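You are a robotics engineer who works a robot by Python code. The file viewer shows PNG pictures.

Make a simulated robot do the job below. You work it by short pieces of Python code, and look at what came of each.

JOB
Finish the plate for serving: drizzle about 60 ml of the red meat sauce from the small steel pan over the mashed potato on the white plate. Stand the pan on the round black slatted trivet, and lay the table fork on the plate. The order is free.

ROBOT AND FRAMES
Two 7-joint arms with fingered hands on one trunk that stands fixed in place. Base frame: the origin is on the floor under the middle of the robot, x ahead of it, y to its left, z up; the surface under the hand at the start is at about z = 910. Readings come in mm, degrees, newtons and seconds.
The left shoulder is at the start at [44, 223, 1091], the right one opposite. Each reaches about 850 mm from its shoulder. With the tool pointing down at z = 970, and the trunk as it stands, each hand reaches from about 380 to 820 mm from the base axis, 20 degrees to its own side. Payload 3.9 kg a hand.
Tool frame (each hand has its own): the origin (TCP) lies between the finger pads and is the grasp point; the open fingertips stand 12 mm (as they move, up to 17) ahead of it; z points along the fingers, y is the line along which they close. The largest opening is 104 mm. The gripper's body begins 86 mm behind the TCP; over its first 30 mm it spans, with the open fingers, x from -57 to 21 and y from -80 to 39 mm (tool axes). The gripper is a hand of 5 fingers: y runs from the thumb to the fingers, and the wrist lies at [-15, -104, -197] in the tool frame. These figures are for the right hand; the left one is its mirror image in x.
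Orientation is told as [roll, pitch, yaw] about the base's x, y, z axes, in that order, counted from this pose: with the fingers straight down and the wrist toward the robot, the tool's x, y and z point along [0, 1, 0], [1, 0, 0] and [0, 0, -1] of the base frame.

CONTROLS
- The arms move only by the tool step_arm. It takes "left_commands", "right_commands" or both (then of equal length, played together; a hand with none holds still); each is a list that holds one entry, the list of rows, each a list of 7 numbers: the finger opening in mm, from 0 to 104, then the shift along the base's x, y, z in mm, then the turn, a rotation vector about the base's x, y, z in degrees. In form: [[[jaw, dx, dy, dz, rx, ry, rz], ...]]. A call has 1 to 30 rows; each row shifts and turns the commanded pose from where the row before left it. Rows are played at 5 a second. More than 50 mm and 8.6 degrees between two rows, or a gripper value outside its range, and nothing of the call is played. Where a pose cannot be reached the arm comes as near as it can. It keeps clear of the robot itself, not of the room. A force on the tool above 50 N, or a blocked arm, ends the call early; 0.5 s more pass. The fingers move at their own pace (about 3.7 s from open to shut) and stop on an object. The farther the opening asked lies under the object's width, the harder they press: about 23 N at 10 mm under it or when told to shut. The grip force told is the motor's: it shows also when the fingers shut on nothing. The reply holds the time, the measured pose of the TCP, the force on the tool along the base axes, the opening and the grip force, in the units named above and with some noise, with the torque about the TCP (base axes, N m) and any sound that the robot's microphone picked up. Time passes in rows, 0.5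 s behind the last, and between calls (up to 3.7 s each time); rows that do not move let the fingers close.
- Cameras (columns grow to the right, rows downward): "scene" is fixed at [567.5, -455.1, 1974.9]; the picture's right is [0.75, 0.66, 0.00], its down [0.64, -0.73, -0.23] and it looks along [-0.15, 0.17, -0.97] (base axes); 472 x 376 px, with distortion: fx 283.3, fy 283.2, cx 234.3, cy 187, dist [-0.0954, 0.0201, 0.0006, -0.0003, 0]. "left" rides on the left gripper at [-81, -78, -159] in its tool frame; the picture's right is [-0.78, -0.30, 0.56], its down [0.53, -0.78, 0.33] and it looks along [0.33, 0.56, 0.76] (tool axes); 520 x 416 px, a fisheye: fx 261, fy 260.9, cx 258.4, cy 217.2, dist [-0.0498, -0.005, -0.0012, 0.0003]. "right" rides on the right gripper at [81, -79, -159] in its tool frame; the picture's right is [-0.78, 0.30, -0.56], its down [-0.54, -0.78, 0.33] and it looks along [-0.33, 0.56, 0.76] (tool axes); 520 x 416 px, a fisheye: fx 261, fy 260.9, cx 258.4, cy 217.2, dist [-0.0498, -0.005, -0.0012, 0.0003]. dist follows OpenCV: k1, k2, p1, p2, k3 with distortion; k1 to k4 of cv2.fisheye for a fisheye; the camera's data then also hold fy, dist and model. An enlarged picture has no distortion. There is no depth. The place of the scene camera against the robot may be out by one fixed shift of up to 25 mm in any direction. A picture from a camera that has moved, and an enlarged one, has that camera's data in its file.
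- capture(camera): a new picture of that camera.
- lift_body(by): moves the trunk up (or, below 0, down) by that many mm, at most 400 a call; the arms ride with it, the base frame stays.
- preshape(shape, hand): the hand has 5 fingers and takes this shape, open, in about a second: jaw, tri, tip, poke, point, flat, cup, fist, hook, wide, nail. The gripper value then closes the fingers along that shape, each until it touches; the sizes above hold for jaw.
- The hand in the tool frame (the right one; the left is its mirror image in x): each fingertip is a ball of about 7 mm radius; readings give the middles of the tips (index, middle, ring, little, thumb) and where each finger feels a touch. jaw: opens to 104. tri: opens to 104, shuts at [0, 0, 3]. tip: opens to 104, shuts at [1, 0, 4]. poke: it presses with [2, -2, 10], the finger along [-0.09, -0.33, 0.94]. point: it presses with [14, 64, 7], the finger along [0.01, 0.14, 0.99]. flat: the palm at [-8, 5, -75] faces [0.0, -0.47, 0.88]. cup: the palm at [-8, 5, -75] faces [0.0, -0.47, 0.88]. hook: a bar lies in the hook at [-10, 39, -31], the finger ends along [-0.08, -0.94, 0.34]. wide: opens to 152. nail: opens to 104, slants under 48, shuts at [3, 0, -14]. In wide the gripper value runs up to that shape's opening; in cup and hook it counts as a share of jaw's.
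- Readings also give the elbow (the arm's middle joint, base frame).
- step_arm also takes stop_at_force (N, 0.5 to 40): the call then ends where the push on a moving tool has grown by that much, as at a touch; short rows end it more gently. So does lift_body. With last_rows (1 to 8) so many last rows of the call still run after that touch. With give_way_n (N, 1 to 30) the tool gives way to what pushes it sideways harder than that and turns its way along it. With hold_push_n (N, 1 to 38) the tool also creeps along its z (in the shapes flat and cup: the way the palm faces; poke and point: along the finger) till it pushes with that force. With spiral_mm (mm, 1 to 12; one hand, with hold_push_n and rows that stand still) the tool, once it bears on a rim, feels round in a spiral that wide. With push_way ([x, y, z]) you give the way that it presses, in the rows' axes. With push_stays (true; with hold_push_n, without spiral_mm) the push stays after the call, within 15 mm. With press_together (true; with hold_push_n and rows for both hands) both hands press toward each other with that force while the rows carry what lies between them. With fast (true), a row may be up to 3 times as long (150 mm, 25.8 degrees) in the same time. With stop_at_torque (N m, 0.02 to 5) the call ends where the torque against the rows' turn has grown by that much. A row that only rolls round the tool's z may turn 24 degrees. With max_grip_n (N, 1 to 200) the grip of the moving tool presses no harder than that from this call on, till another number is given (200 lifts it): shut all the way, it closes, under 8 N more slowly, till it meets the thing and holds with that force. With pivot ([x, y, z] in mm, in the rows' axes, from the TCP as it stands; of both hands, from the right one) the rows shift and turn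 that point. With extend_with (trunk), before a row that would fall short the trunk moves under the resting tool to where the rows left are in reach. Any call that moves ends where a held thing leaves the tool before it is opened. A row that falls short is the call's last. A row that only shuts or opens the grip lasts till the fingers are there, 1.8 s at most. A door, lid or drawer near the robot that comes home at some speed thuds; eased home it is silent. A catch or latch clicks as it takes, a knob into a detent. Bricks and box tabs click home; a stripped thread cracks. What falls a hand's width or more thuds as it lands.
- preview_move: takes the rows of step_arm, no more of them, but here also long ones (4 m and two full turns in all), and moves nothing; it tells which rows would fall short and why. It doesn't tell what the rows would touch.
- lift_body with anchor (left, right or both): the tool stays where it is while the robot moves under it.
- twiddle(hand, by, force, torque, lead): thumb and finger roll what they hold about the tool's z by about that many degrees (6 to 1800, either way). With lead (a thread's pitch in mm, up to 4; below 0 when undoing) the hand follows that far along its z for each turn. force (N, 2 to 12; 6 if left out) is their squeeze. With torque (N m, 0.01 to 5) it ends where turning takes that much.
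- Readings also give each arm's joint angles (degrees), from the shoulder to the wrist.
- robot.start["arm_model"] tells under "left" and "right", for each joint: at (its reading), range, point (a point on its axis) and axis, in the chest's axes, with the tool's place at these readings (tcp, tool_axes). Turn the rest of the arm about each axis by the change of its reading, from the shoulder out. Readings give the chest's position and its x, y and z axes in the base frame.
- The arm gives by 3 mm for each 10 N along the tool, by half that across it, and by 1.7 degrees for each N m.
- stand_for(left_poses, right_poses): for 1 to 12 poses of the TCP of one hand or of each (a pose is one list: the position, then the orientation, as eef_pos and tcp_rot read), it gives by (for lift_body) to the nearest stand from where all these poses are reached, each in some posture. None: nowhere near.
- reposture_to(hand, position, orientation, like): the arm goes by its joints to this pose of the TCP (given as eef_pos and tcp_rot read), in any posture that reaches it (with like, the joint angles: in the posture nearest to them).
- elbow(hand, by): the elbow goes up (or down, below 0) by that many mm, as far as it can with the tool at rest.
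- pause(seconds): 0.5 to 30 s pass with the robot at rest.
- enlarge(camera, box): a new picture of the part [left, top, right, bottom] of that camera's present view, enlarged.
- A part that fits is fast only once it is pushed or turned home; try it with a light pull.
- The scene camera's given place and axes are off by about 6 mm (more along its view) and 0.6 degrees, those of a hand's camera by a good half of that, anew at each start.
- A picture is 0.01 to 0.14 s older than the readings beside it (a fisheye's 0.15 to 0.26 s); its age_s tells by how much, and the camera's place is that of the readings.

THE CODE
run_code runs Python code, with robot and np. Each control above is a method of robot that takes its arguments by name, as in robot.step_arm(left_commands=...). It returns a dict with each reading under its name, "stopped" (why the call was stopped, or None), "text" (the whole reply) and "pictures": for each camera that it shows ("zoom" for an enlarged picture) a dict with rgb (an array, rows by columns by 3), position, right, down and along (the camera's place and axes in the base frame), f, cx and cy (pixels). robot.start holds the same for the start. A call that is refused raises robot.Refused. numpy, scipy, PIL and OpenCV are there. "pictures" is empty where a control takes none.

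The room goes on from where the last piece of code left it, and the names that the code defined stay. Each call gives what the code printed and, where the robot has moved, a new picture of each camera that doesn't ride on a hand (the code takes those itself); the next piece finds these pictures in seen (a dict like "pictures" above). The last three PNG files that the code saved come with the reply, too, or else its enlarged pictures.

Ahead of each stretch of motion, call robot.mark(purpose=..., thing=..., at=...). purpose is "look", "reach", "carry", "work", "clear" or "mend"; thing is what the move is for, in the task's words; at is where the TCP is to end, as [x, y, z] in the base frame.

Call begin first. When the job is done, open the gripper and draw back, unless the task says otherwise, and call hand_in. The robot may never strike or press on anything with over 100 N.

Request:
begin()

```text
The code runs in /workdir/runs/start0.
time_s: 0.0
left_eef_pos: [503.5, -25.5, 1236.2]
left_tcp_rot: [0.1, 0.1, -0.1]
left_contact_force: [0.7, 1.0, 0.4]
left_ft_torque: [0.04, 0.06, -0.05]
left_gripper_width: 103.6
left_gripper_force: 0.0
left_shape: jaw
left_fingertips: [[-6.4, 57.9, 2.9], [10.6, 59.2, 4.1], [27.3, 60.1, 0.2], [42.5, 57.3, -19.8], [-0.1, -58.4, 1.7]]
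left_joint angles: [127.5, 4.9, -67.4, 68.2, 75.5, -107.9, 59.8]
left_elbow: [319.6, 234.0, 1264.8]
right_eef_pos: [400.4, -454.1, 1121.0]
right_tcp_rot: [0.1, 0.1, 0.0]
right_contact_force: [-0.1, -0.6, 1.0]
right_ft_torque: [0.03, -0.01, -0.02]
right_gripper_width: 103.7
right_gripper_force: 0.1
right_shape: jaw
right_fingertips: [[6.6, 57.4, 3.7], [-11.1, 59.0, 4.3], [-27.8, 59.8, -0.4], [-43.3, 57.0, -19.0], [0.1, -59.1, 1.5]]
right_joint angles: [21.5, 102.8, 18.5, 104.4, 100.4, -83.1, 18.1]
right_elbow: [42.1, -538.5, 1173.0]
trunk travel left (down, up): [-211.0, 180.0]
chest position: [4.9, -1.7, 1094.0]
chest axes: [[0.9931, 0.0003, -0.1176], [0.0, 1.0, 0.0022], [0.1176, -0.0022, 0.9931]]
at 0 s; pictures: scene
```

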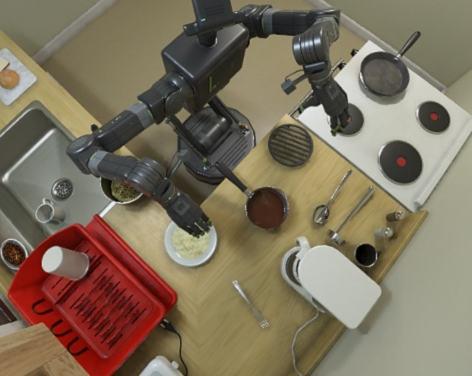

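```python
import numpy as np, cv2
from PIL import Image
print({k:(v if k not in('pictures',) else None) for k,v in robot.start.items()})
def save(p,name,s=1):
    im=Image.fromarray(np.asarray(p['rgb']).astype(np.uint8))
    if s!=1: im=im.resize((int(im.width*s),int(im.height*s)),Image.LANCZOS)
    im.save(name)
S=robot.start['pictures']['scene']
print({k:v for k,v in S.items() if k!='rgb'})
z=robot.enlarge(camera='scene',box=[140,100,400,340]); print(z['pictures'].keys())
Z0=z['pictures']['zoom']; print({k:(v if k!='rgb' else v.shape) for k,v in Z0.items()})
save(Z0,'z0.png')
L0=robot.capture(camera='left')['pictures']['left']; R0=robot.capture(camera='right')['pictures']['right']
save(L0,'l0.png',2); save(R0,'r0.png',2)
print({k:v for k,v in L0.items() if k!='rgb'})
```

```text
{'stopped': None, 'text': 'time_s: 0.0\nleft_eef_pos: [503.5, -25.5, 1236.2]\nleft_tcp_rot: [0.1, 0.1, -0.1]\nleft_contact_force: [0.7, 1.0, 0.4]\nleft_ft_torque: [0.04, 0.06, -0.05]\nleft_gripper_width: 103.6\nleft_gripper_force: 0.0\nleft_shape: jaw\nleft_fingertips: [[-6.4, 57.9, 2.9], [10.6, 59.2, 4.1], [27.3, 60.1, 0.2], [42.5, 57.3, -19.8], [-0.1, -58.4, 1.7]]\nleft_joint angles: [127.5, 4.9, -67.4, 68.2, 75.5, -107.9, 59.8]\nleft_elbow: [319.6, 234.0, 1264.8]\nright_eef_pos: [400.4, -454.1, 1121.0]\nright_tcp_rot: [0.1, 0.1, 0.0]\nright_contact_force: [-0.1, -0.6, 1.0]\nright_ft_torque: [0.03, -0.01, -0.02]\nright_gripper_width: 103.7\nright_gripper_force: 0.1\nright_shape: jaw\nright_fingertips: [[6.6, 57.4, 3.7], [-11.1, 59.0, 4.3], [-27.8, 59.8, -0.4], [-43.3, 57.0, -19.0], [0.1, -59.1, 1.5]]\nright_joint angles: [21.5, 102.8, 18.5, 104.4, 100.4, -83.1, 18.1]\nright_elbow: [42.1, -538.5, 1173.0]\ntrunk travel left (down, up): [-211.0, 180.0]\nchest position: [4.9, -1.7, 1094.0]\nchest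 axes: [[0.9931, 0.0003, -0.1176], [0.0, 1.0, 0.0022], [0.1176, -0.0022, 0.9931]]', 'time_s': 0.0, 'left_eef_pos': [503.5, -25.5, 1236.2], 'left_tcp_rot': [0.1, 0.1, -0.1], 'left_contact_force': [0.7, 1.0, 0.4], 'left_ft_torque': [0.04, 0.06, -0.05], 'left_gripper_width': 103.6, 'left_gripper_force': 0.0, 'left_shape': 'jaw', 'left_fingertips': [[-6.4, 57.9, 2.9], [10.6, 59.2, 4.1], [27.3, 60.1, 0.2], [42.5, 57.3, -19.8], [-0.1, -58.4, 1.7]], 'left_joint angles': [127.5, 4.9, -67.4, 68.2, 75.5, -107.9, 59.8], 'left_elbow': [319.6, 234.0, 1264.8], 'right_eef_pos': [400.4, -454.1, 1121.0], 'right_tcp_rot': [0.1, 0.1, 0.0], 'right_contact_force': [-0.1, -0.6, 1.0], 'right_ft_torque': [0.03, -0.01, -0.02], 'right_gripper_width': 103.7, 'right_gripper_force': 0.1, 'right_shape': 'jaw', 'right_fingertips': [[6.6, 57.4, 3.7], [-11.1, 59.0, 4.3], [-27.8, 59.8, -0.4], [-43.3, 57.0, -19.0], [0.1, -59.1, 1.5]], 'right_joint angles': [21.5, 102.8, 18.5, 104.4, 100.4, -83.1, 18.1], 'right_elbow': [42.1, -538.5, 1173.0], 'trunk travel left (down, up)': [-211.0, 180.0], 'chest position': [4.9, -1.7, 1094.0], 'chest axes': [[0.9931, 0.0003, -0.1176], [0.0, 1.0, 0.0022], [0.1176, -0.0022, 0.9931]], 'pictures': None, 'arm_model': {'left': {'at': [127.54, 4.92, -67.39, 68.23, 75.55, -107.86, 59.84], 'range': [[-66.0, 170.0], [-23.0, 147.0], [-147.0, 147.0], [2.0, 144.0], [-164.0, 164.0], [-115.0, 115.0], [-172.0, 172.0]], 'point': [[39.0, 156.0, 0.2], [39.0, 225.5, 0.0], [116.6, 234.0, 59.7], [294.2, 235.6, 206.2], [323.1, 164.6, 268.5], [350.4, -4.3, 382.7], [388.5, -4.4, 342.9]], 'axis': [[-0.0003, -1.0, 0.0022], [-0.61, 0.0019, 0.7924], [-0.7895, -0.087, -0.6075], [0.5891, -0.3848, -0.7105], [-0.1331, 0.8211, -0.5551], [-0.6247, -0.5043, -0.5962], [-0.6915, 0.0027, 0.7223]], 'slides': [False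, False, False, False, False, False, False], 'tcp': [477.3, -19.9, 199.1], 'tool_axes': [[0.0003, 1.0, -0.0035], [0.9931, 0.0001, 0.1176], [0.1176, -0.0035, -0.9931]]}, 'right': {'at': [21.54, 102.78, 18.48, 104.36, 100.44, -83.13, 18.14], 'range': [[-66.0, 170.0], [-23.0, 147.0], [-147.0, 147.0], [2.0, 144.0], [-164.0, 164.0], [-115.0, 115.0], [-172.0, 172.0]], 'point': [[38.9, -151.1, 0.9], [38.9, -220.6, 1.0], [30.9, -316.4, 21.5], [27.5, -538.5, 81.9], [103.7, -527.0, 143.7], [260.9, -463.0, 259.9], [298.9, -463.2, 220.1]], 'axis': [[-0.0003, -1.0, 0.0022], [-0.9298, -0.0006, -0.368], [-0.0817, -0.9747, 0.2079], [-0.635, 0.2117, 0.7429], [0.7644, 0.3108, 0.5649], [0.2246, -0.9496, 0.2186], [0.6915, -0.0027, -0.7224]], 'slides': [False, False, False, False, False, False, False], 'tcp': [387.8, -448.7, 76.2], 'tool_axes': [[0.0003, 1.0, -0.0035], [0.9931, 0.0001, 0.1175], [0.1175, -0.0035, -0.9931]]}}}
{'position': array([ 567.5, -455.1, 1974.9]), 'right': array([0.7501, 0.6613, 0.    ]), 'down': array([ 0.6438, -0.7303, -0.2284]), 'along': array([-0.151 ,  0.1713, -0.9736]), 'f': 283.3, 'cx': 234.3, 'cy': 187.0, 'fy': 283.2, 'dist': array([-0.0954,  0.0201,  0.0006, -0.0003,  0.    ]), 'model': 'radial', 'age_s': 0.037}
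dict_keys(['zoom'])
{'position': array([ 567.5, -455.1, 1974.9]), 'right': array([0.7501, 0.6613, 0.    ]), 'down': array([ 0.6438, -0.7303, -0.2284]), 'along': array([-0.151 ,  0.1713, -0.9736]), 'f': 421.2, 'cx': 177.9, 'cy': 135.0, 'age_s': 0.037, 'rgb': (376, 472, 3)}
{'position': array([ 425.1, -106.4, 1393.9]), 'right': array([-0.2969, -0.7757, -0.557 ]), 'down': array([-0.7773,  0.5351, -0.3309]), 'along': array([ 0.5546,  0.3347, -0.7618]), 'f': 261.0, 'cx': 258.4, 'cy': 217.2, 'fy': 260.9, 'dist': array([-0.0498, -0.005 , -0.0012,  0.0003]), 'model': 'fisheye', 'age_s': 0.237}
at 0 s; pictures: z0.png, l0.png, r0.png
```

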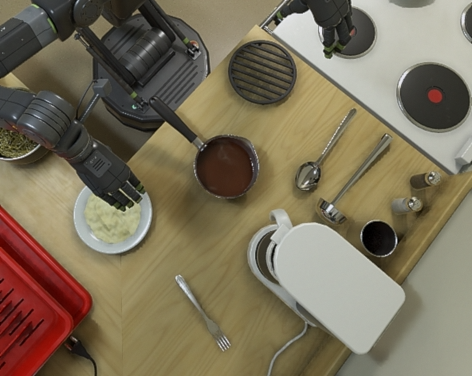

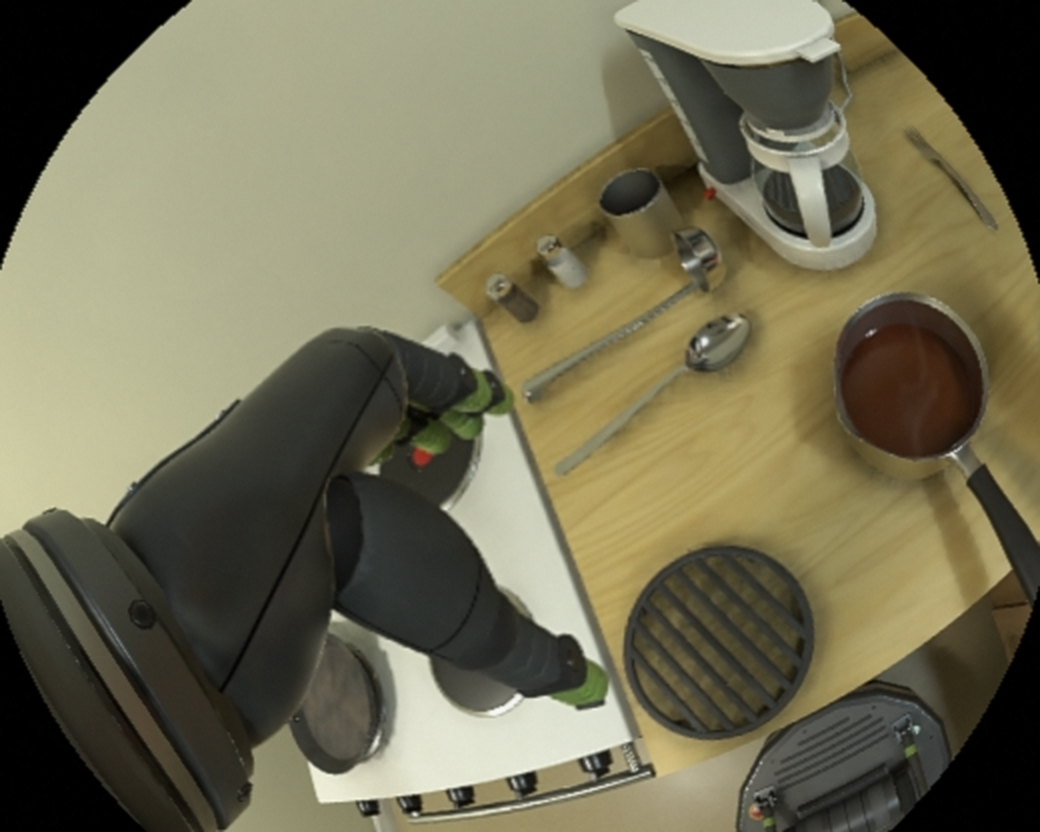

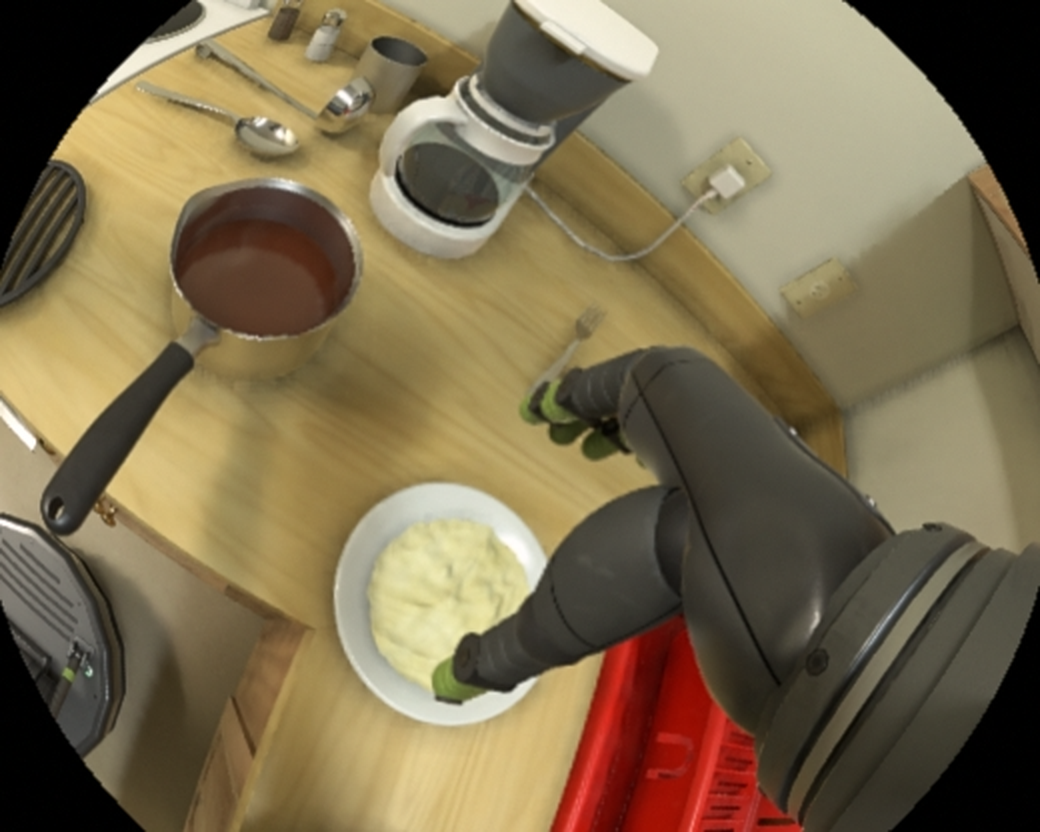

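```python
def enl(cam,box,name=None,s=2):
    p=robot.enlarge(camera=cam,box=box)['pictures']['zoom']
    if name: save(p,name,s)
    return p
Zp=enl('scene',[205,150,305,240],'a.png')
Rp=enl('right',[10,75,210,275],'b.png')
Lp=enl('left',[395,130,520,305],'c.png')
for p in (Zp,Rp,Lp): print({k:(v if k!='rgb' else v.shape) for k,v in p.items()})
```

```text
{'position': array([ 567.5, -455.1, 1974.9]), 'right': array([0.7501, 0.6613, 0.    ]), 'down': array([ 0.6438, -0.7303, -0.2284]), 'along': array([-0.151 ,  0.1713, -0.9736]), 'f': 1174.3, 'cx': 148.9, 'cy': 154.7, 'age_s': 0.037, 'rgb': (376, 472, 3)}
{'position': array([ 321.7, -373. , 1280. ]), 'right': array([ 0.2997, -0.7767,  0.5539]), 'down': array([-0.7763, -0.5361, -0.3317]), 'along': array([ 0.5546, -0.3306, -0.7636]), 'f': 205.4, 'cx': 440.3, 'cy': 440.3, 'age_s': 0.202, 'rgb': (520, 520, 3)}
{'position': array([ 425.1, -106.4, 1393.9]), 'right': array([-0.2969, -0.7757, -0.557 ]), 'down': array([-0.7773,  0.5351, -0.3309]), 'along': array([ 0.5546,  0.3347, -0.7618]), 'f': 121.2, 'cx': 259.8, 'cy': 259.8, 'age_s': 0.237, 'rgb': (520, 520, 3)}
at 0 s; pictures: a.png, b.png, c.png
```

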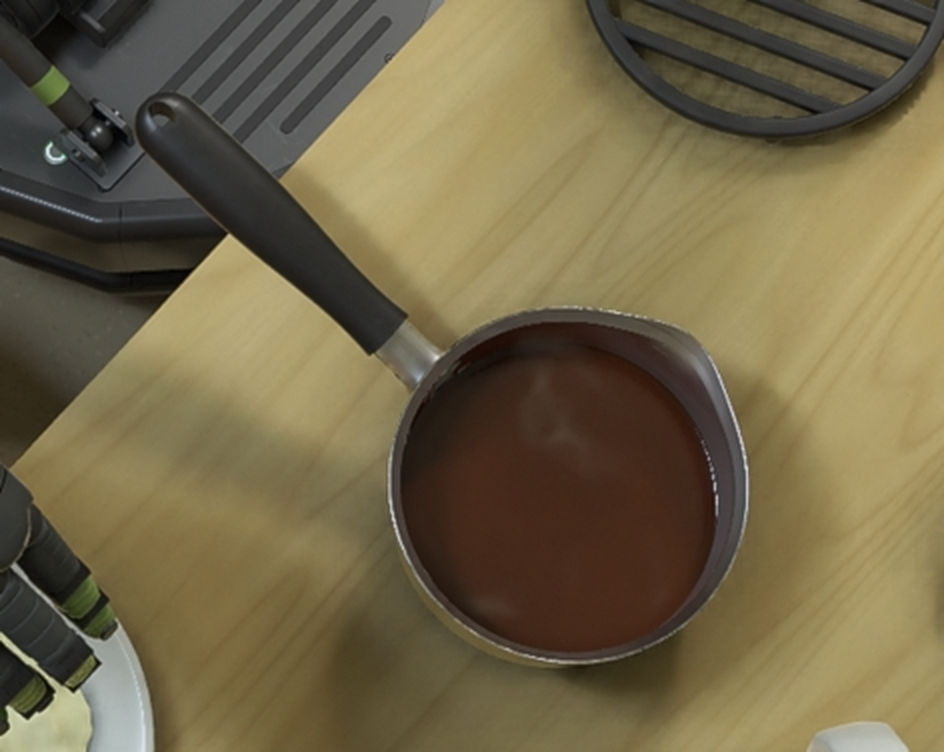

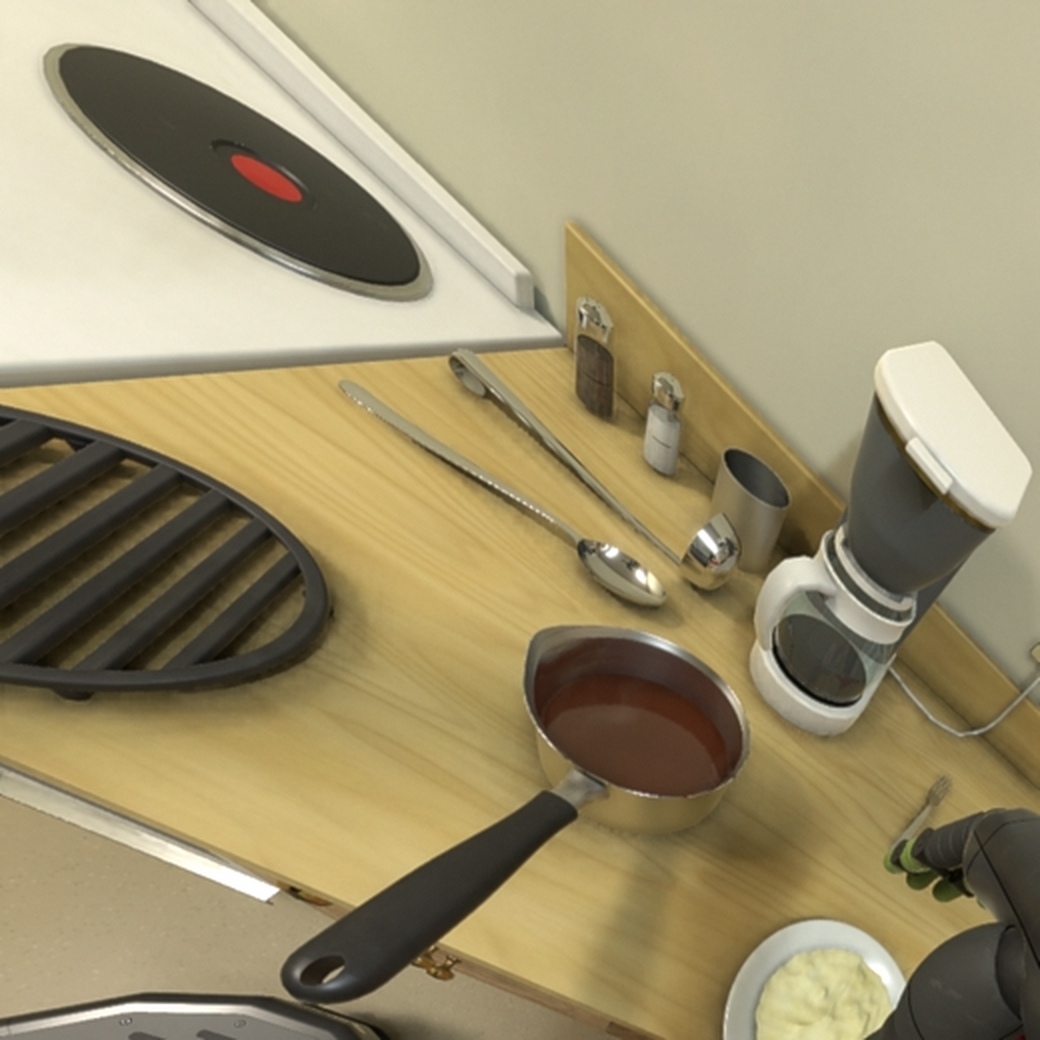

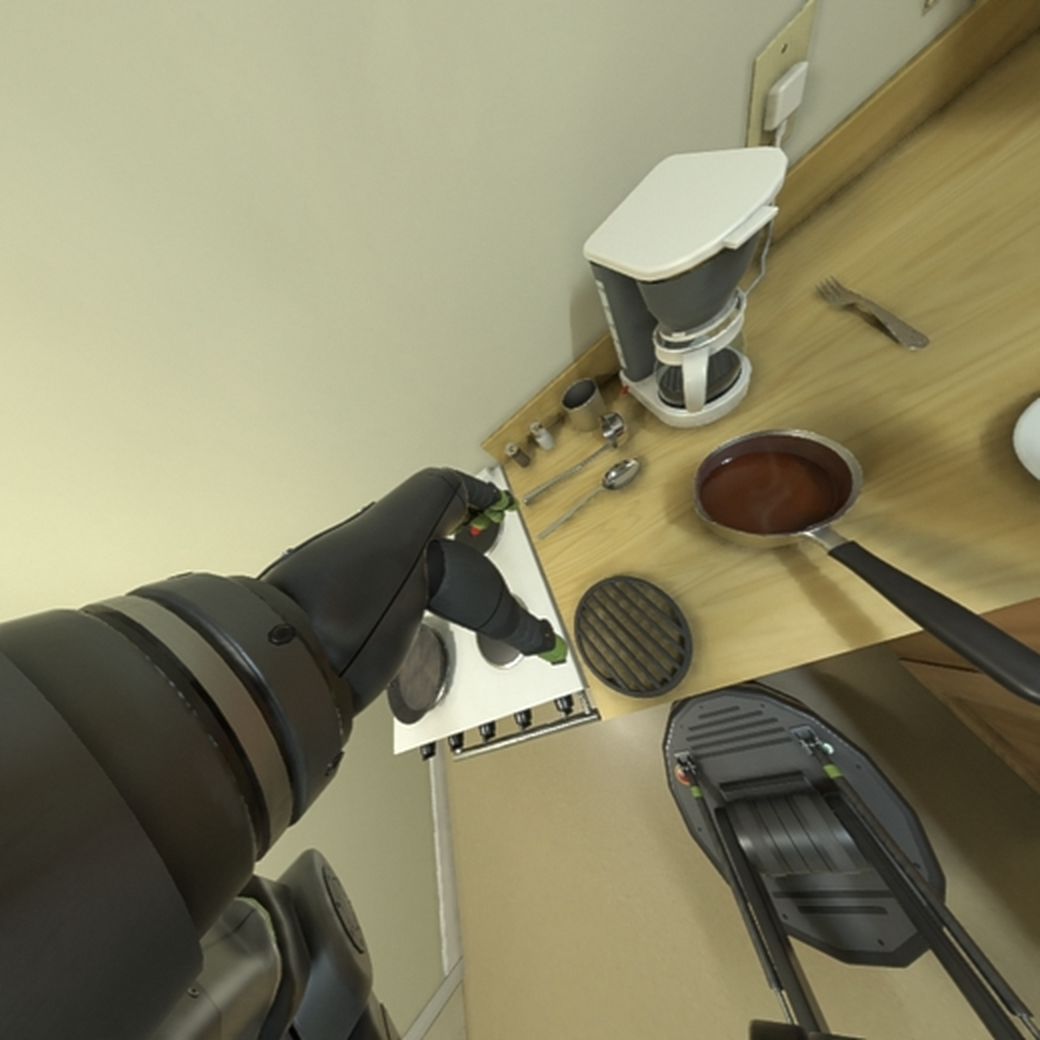

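```python
from scipy.spatial.transform import Rotation as Rot
from scipy.optimize import least_squares
def ray(p,u,v):
    f=p['f']; fy=p.get('fy',f)
    K=np.array([[f,0,p['cx']],[0,fy,p['cy']],[0,0,1.]])
    m=p.get('model')
    pt=np.array([[[u,v]]],float)
    if m=='fisheye': x,y=cv2.fisheye.undistortPoints(pt,K,np.array(p['dist'],float).reshape(4,1))[0,0]
    elif m=='radial': x,y=cv2.undistortPoints(pt,K,np.array(p['dist'],float))[0,0]
    else: x,y=(u-p['cx'])/f,(v-p['cy'])/fy
    d=np.array(p['right'])*x+np.array(p['down'])*y+np.array(p['along'])
    return np.array(p['position'],float),d/np.linalg.norm(d)
def proj(p,P):
    P=np.atleast_2d(P).astype(float)-p['position']
    C=np.stack([P@p['right'],P@p['down'],P@p['along']],1)
    f=p['f']; fy=p.get('fy',f)
    K=np.array([[f,0,p['cx']],[0,fy,p['cy']],[0,0,1.]])
    m=p.get('model')
    if m=='fisheye':
        r=np.hypot(C[:,0],C[:,1]); th=np.arctan2(r,C[:,2]); k=p['dist']
        td=th*(1+k[0]*th**2+k[1]*th**4+k[2]*th**6+k[3]*th**8)
        return np.stack([p['cx']+f*td*C[:,0]/r,p['cy']+fy*td*C[:,1]/r],1)
    if m=='radial': return cv2.projectPoints(C,np.zeros(3),np.zeros(3),K,np.array(p['dist'],float))[0][:,0]
    return np.stack([p['cx']+f*C[:,0]/C[:,2],p['cy']+fy*C[:,1]/C[:,2]],1)
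def onz(p,u,v,z):
    o,d=ray(p,u,v); return o+d*(z-o[2])/d[2]
def tri(*obs):
    A=np.zeros((3,3));b=np.zeros(3);rs=[ray(*o) for o in obs]
    for o,d in rs:
        M=np.eye(3)-np.outer(d,d);A+=M;b+=M@o
    X=np.linalg.solve(A,b)
    return X,[round(float(np.linalg.norm(np.cross(X-o,d))),1) for o,d in rs]
def h(u,v,s=2): return ((u+.5)/s-.5,(v+.5)/s-.5)
np.set_printoptions(precision=1,suppress=True)
Rpan=enl('right',[75,82,190,195],'a.png')
Lpan=enl('left',[412,140,497,245],'b.png')
Rh=enl('right',[17,150,120,270],'c.png')
for p in (Rpan,Lpan,Rh): print({k:(v if k!='rgb' else v.shape) for k,v in p.items()})
```

```text
{'position': array([ 321.7, -373. , 1280. ]), 'right': array([ 0.3, -0.8,  0.6]), 'down': array([-0.8, -0.5, -0.3]), 'along': array([ 0.6, -0.3, -0.8]), 'f': 670.1, 'cx': 700.9, 'cy': 547.6, 'age_s': 0.202, 'rgb': (520, 520, 3)}
{'position': array([ 425.1, -106.4, 1393.9]), 'right': array([-0.3, -0.8, -0.6]), 'down': array([-0.8,  0.5, -0.3]), 'along': array([ 0.6,  0.3, -0.8]), 'f': 602.4, 'cx': -414.0, 'cy': 359.9, 'age_s': 0.237, 'rgb': (520, 520, 3)}
{'position': array([ 321.7, -373. , 1280. ]), 'right': array([ 0.3, -0.8,  0.6]), 'down': array([-0.8, -0.5, -0.3]), 'along': array([ 0.6, -0.3, -0.8]), 'f': 536.5, 'cx': 840.2, 'cy': 287.0, 'age_s': 0.202, 'rgb': (520, 520, 3)}
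at 0 s; pictures: a.png, b.png, c.png
```

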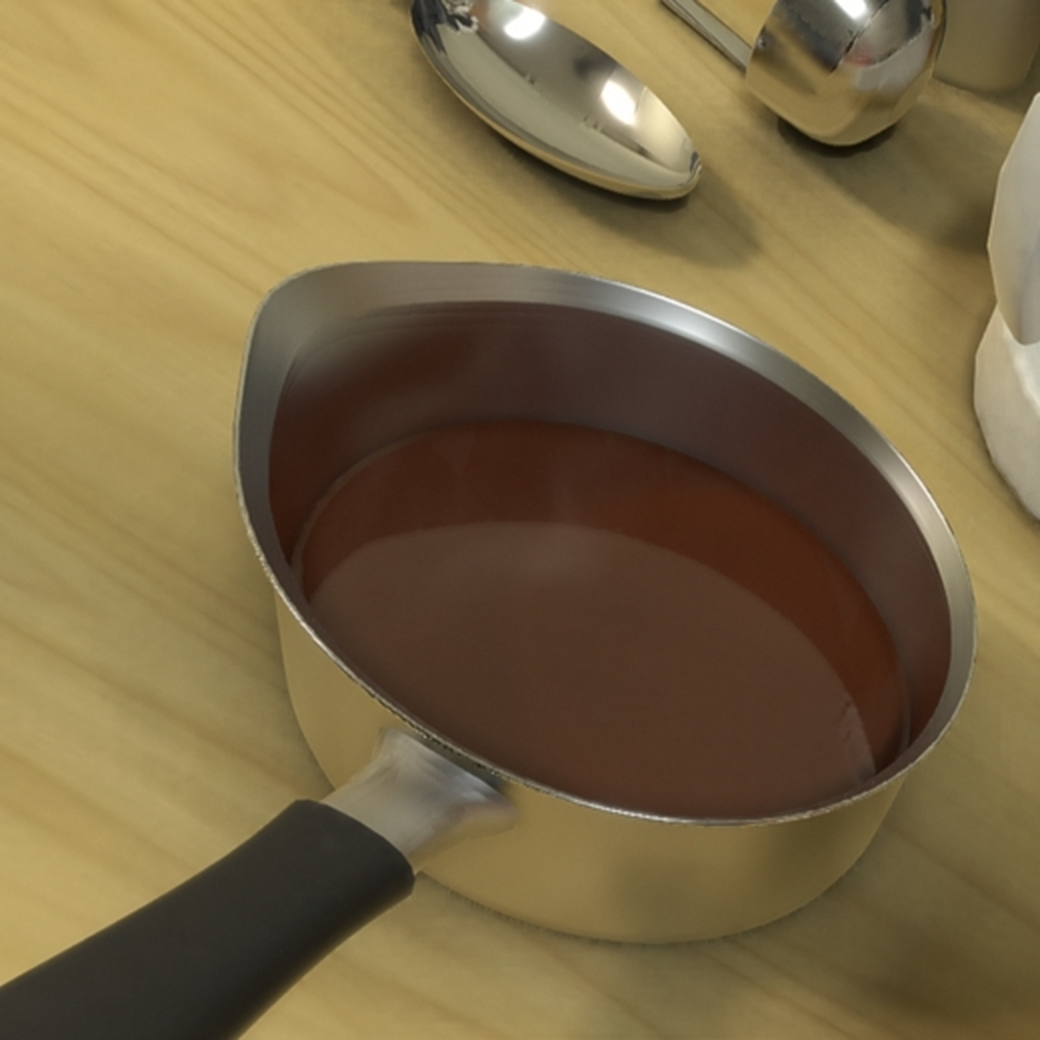

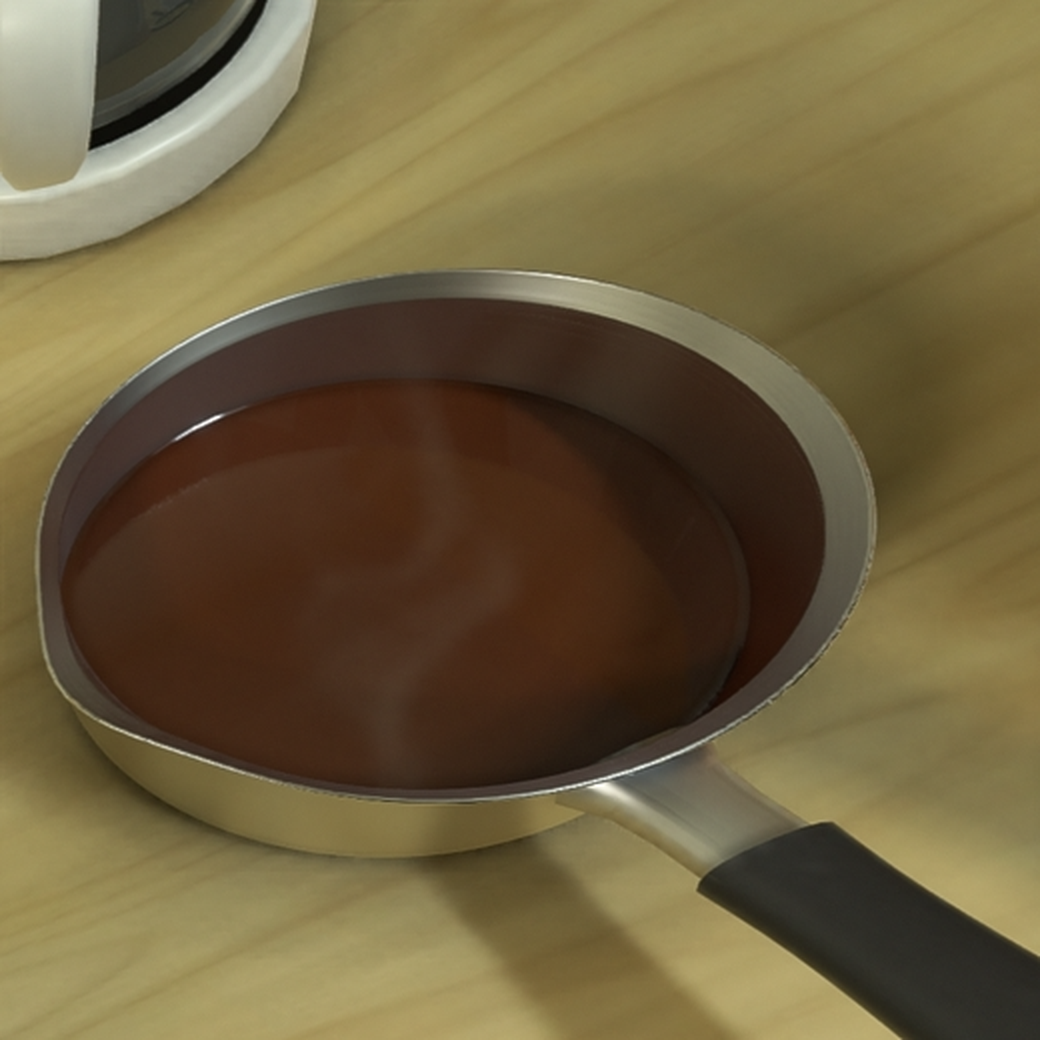

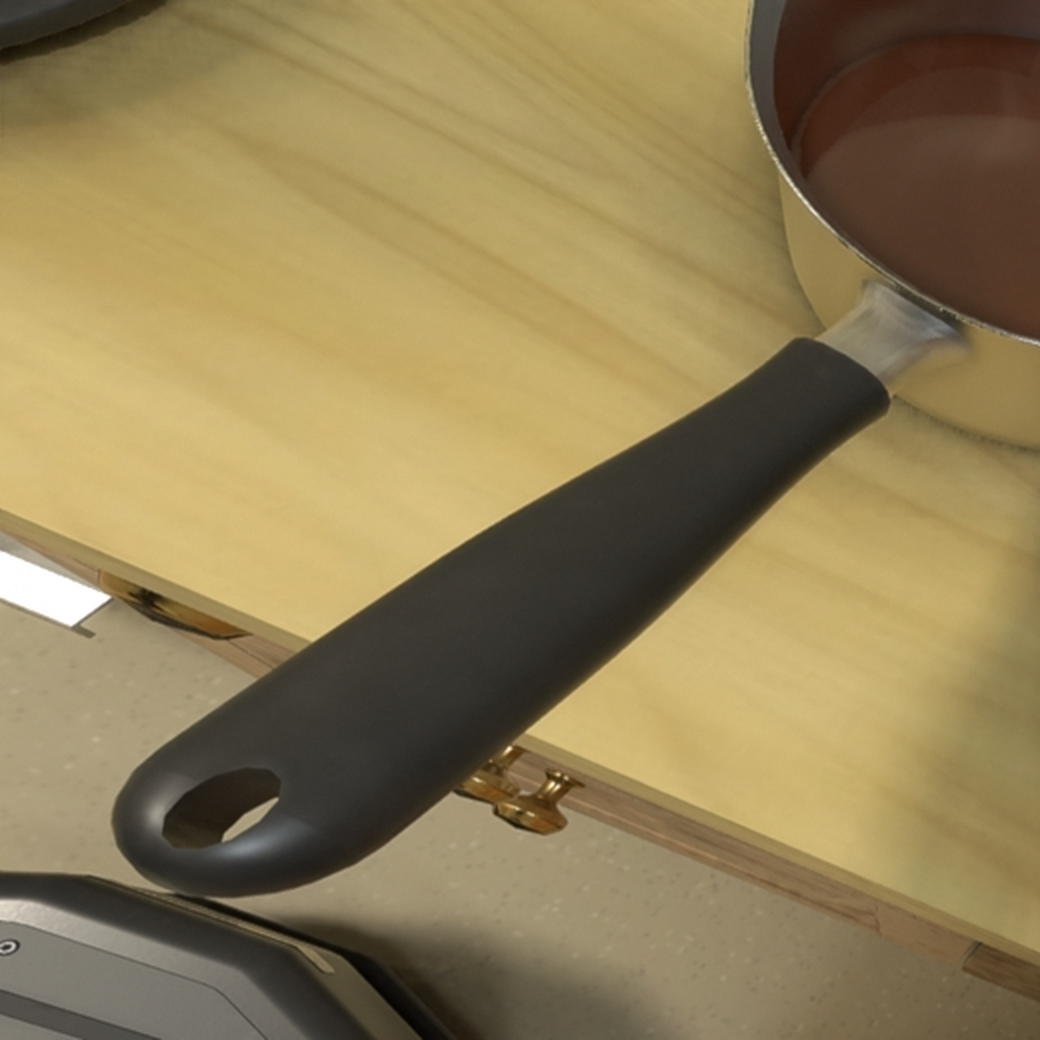

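```python
Zf=enl('scene',[212,270,292,335],'a.png')
Zpl=enl('scene',[150,205,232,275],'b.png')
Zt=enl('scene',[250,112,332,178],'c.png')
```

```text
at 0 s; pictures: a.png, b.png, c.png
```

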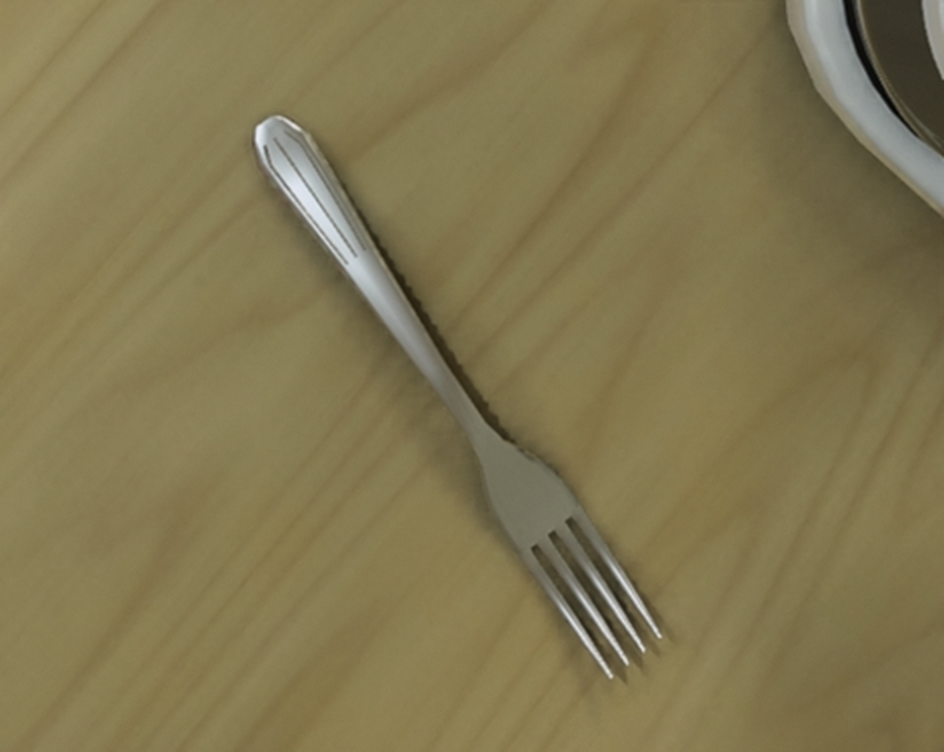

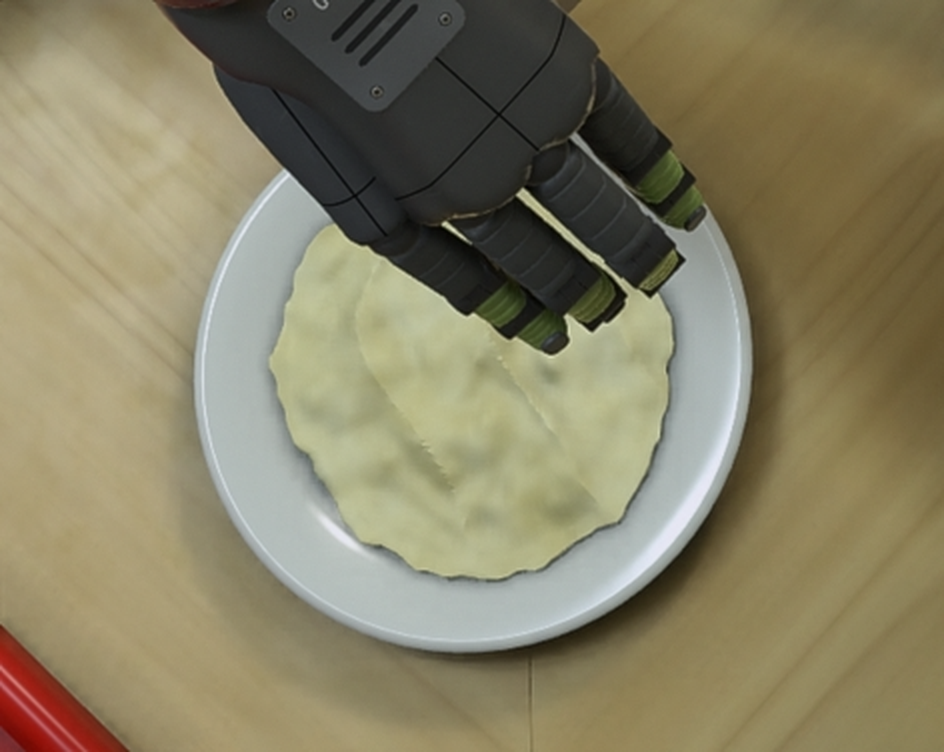

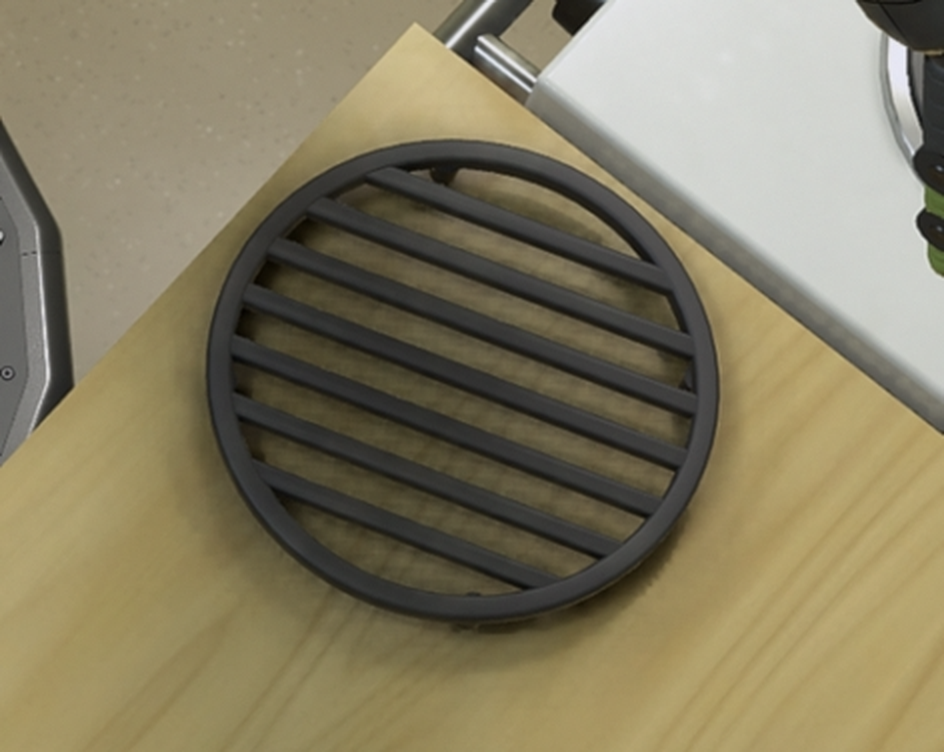

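```python
Rpl=enl('right',[160,235,285,368],'a.png')
Rf=enl('right',[250,145,315,215],'b.png')
Lt=enl('left',[305,265,415,395],'c.png')
```

```text
at 0 s; pictures: a.png, b.png, c.png
```

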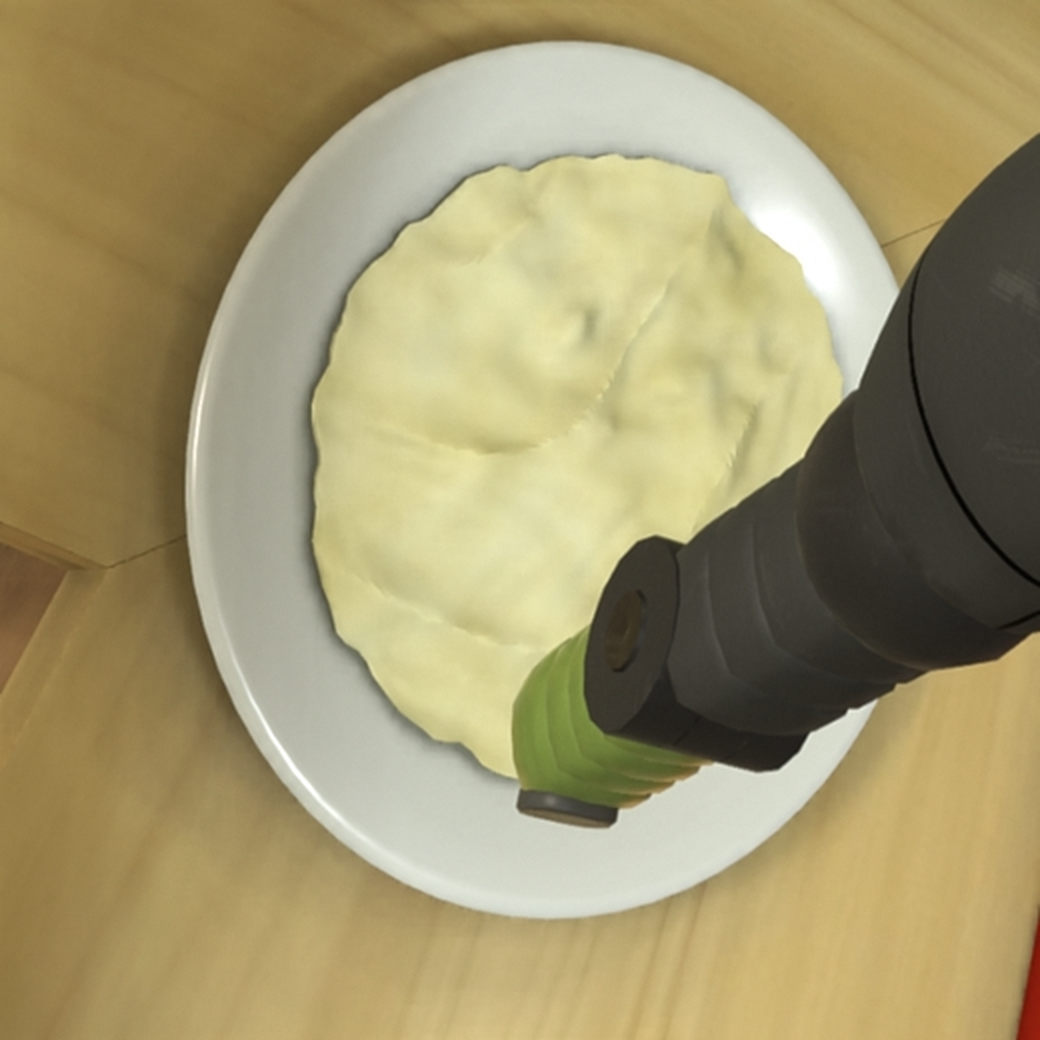

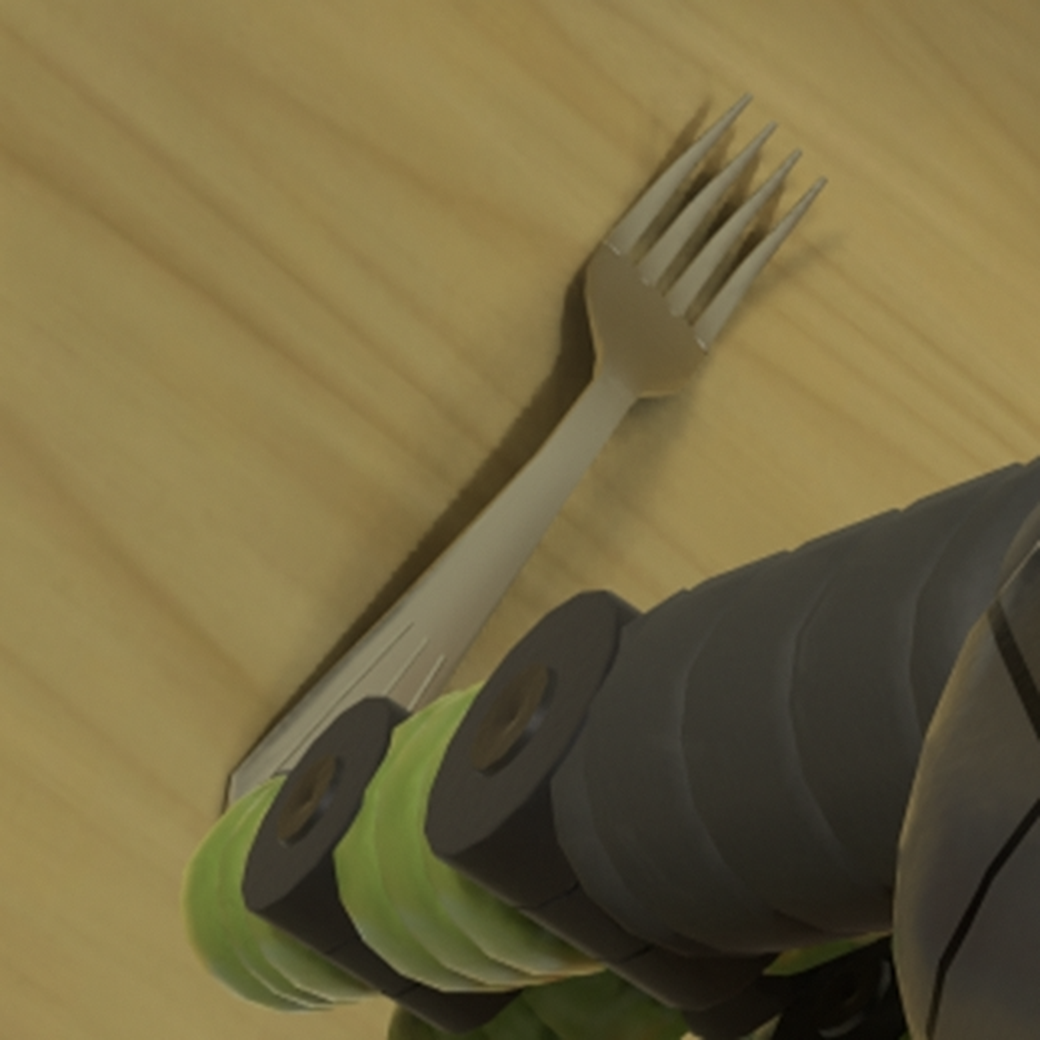

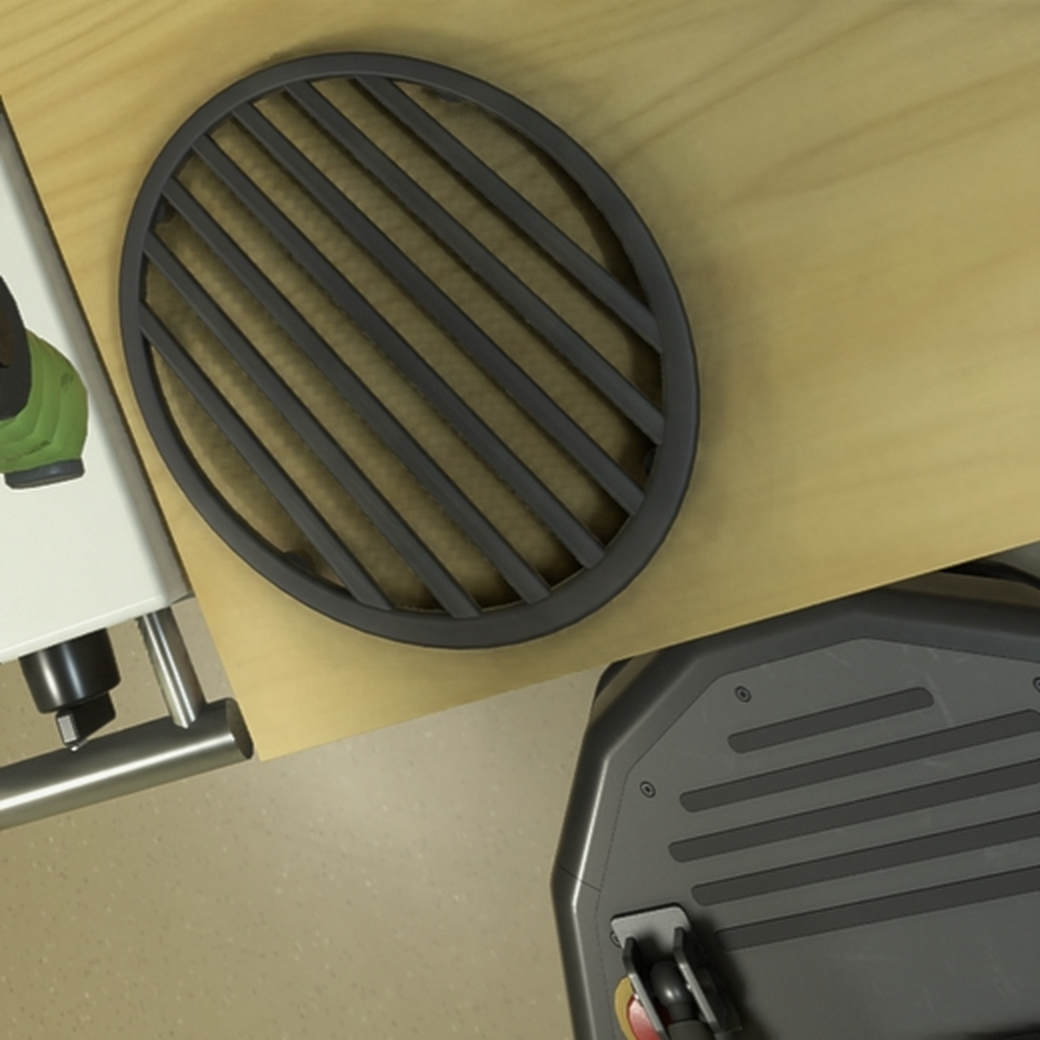

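```python
Lf=enl('left',[445,57,503,120],'a.png')
Ls=enl('left',[235,100,385,245],'b.png')
Zs=enl('scene',[300,160,420,275],'c.png')
```

```text
at 0 s; pictures: a.png, b.png, c.png
```

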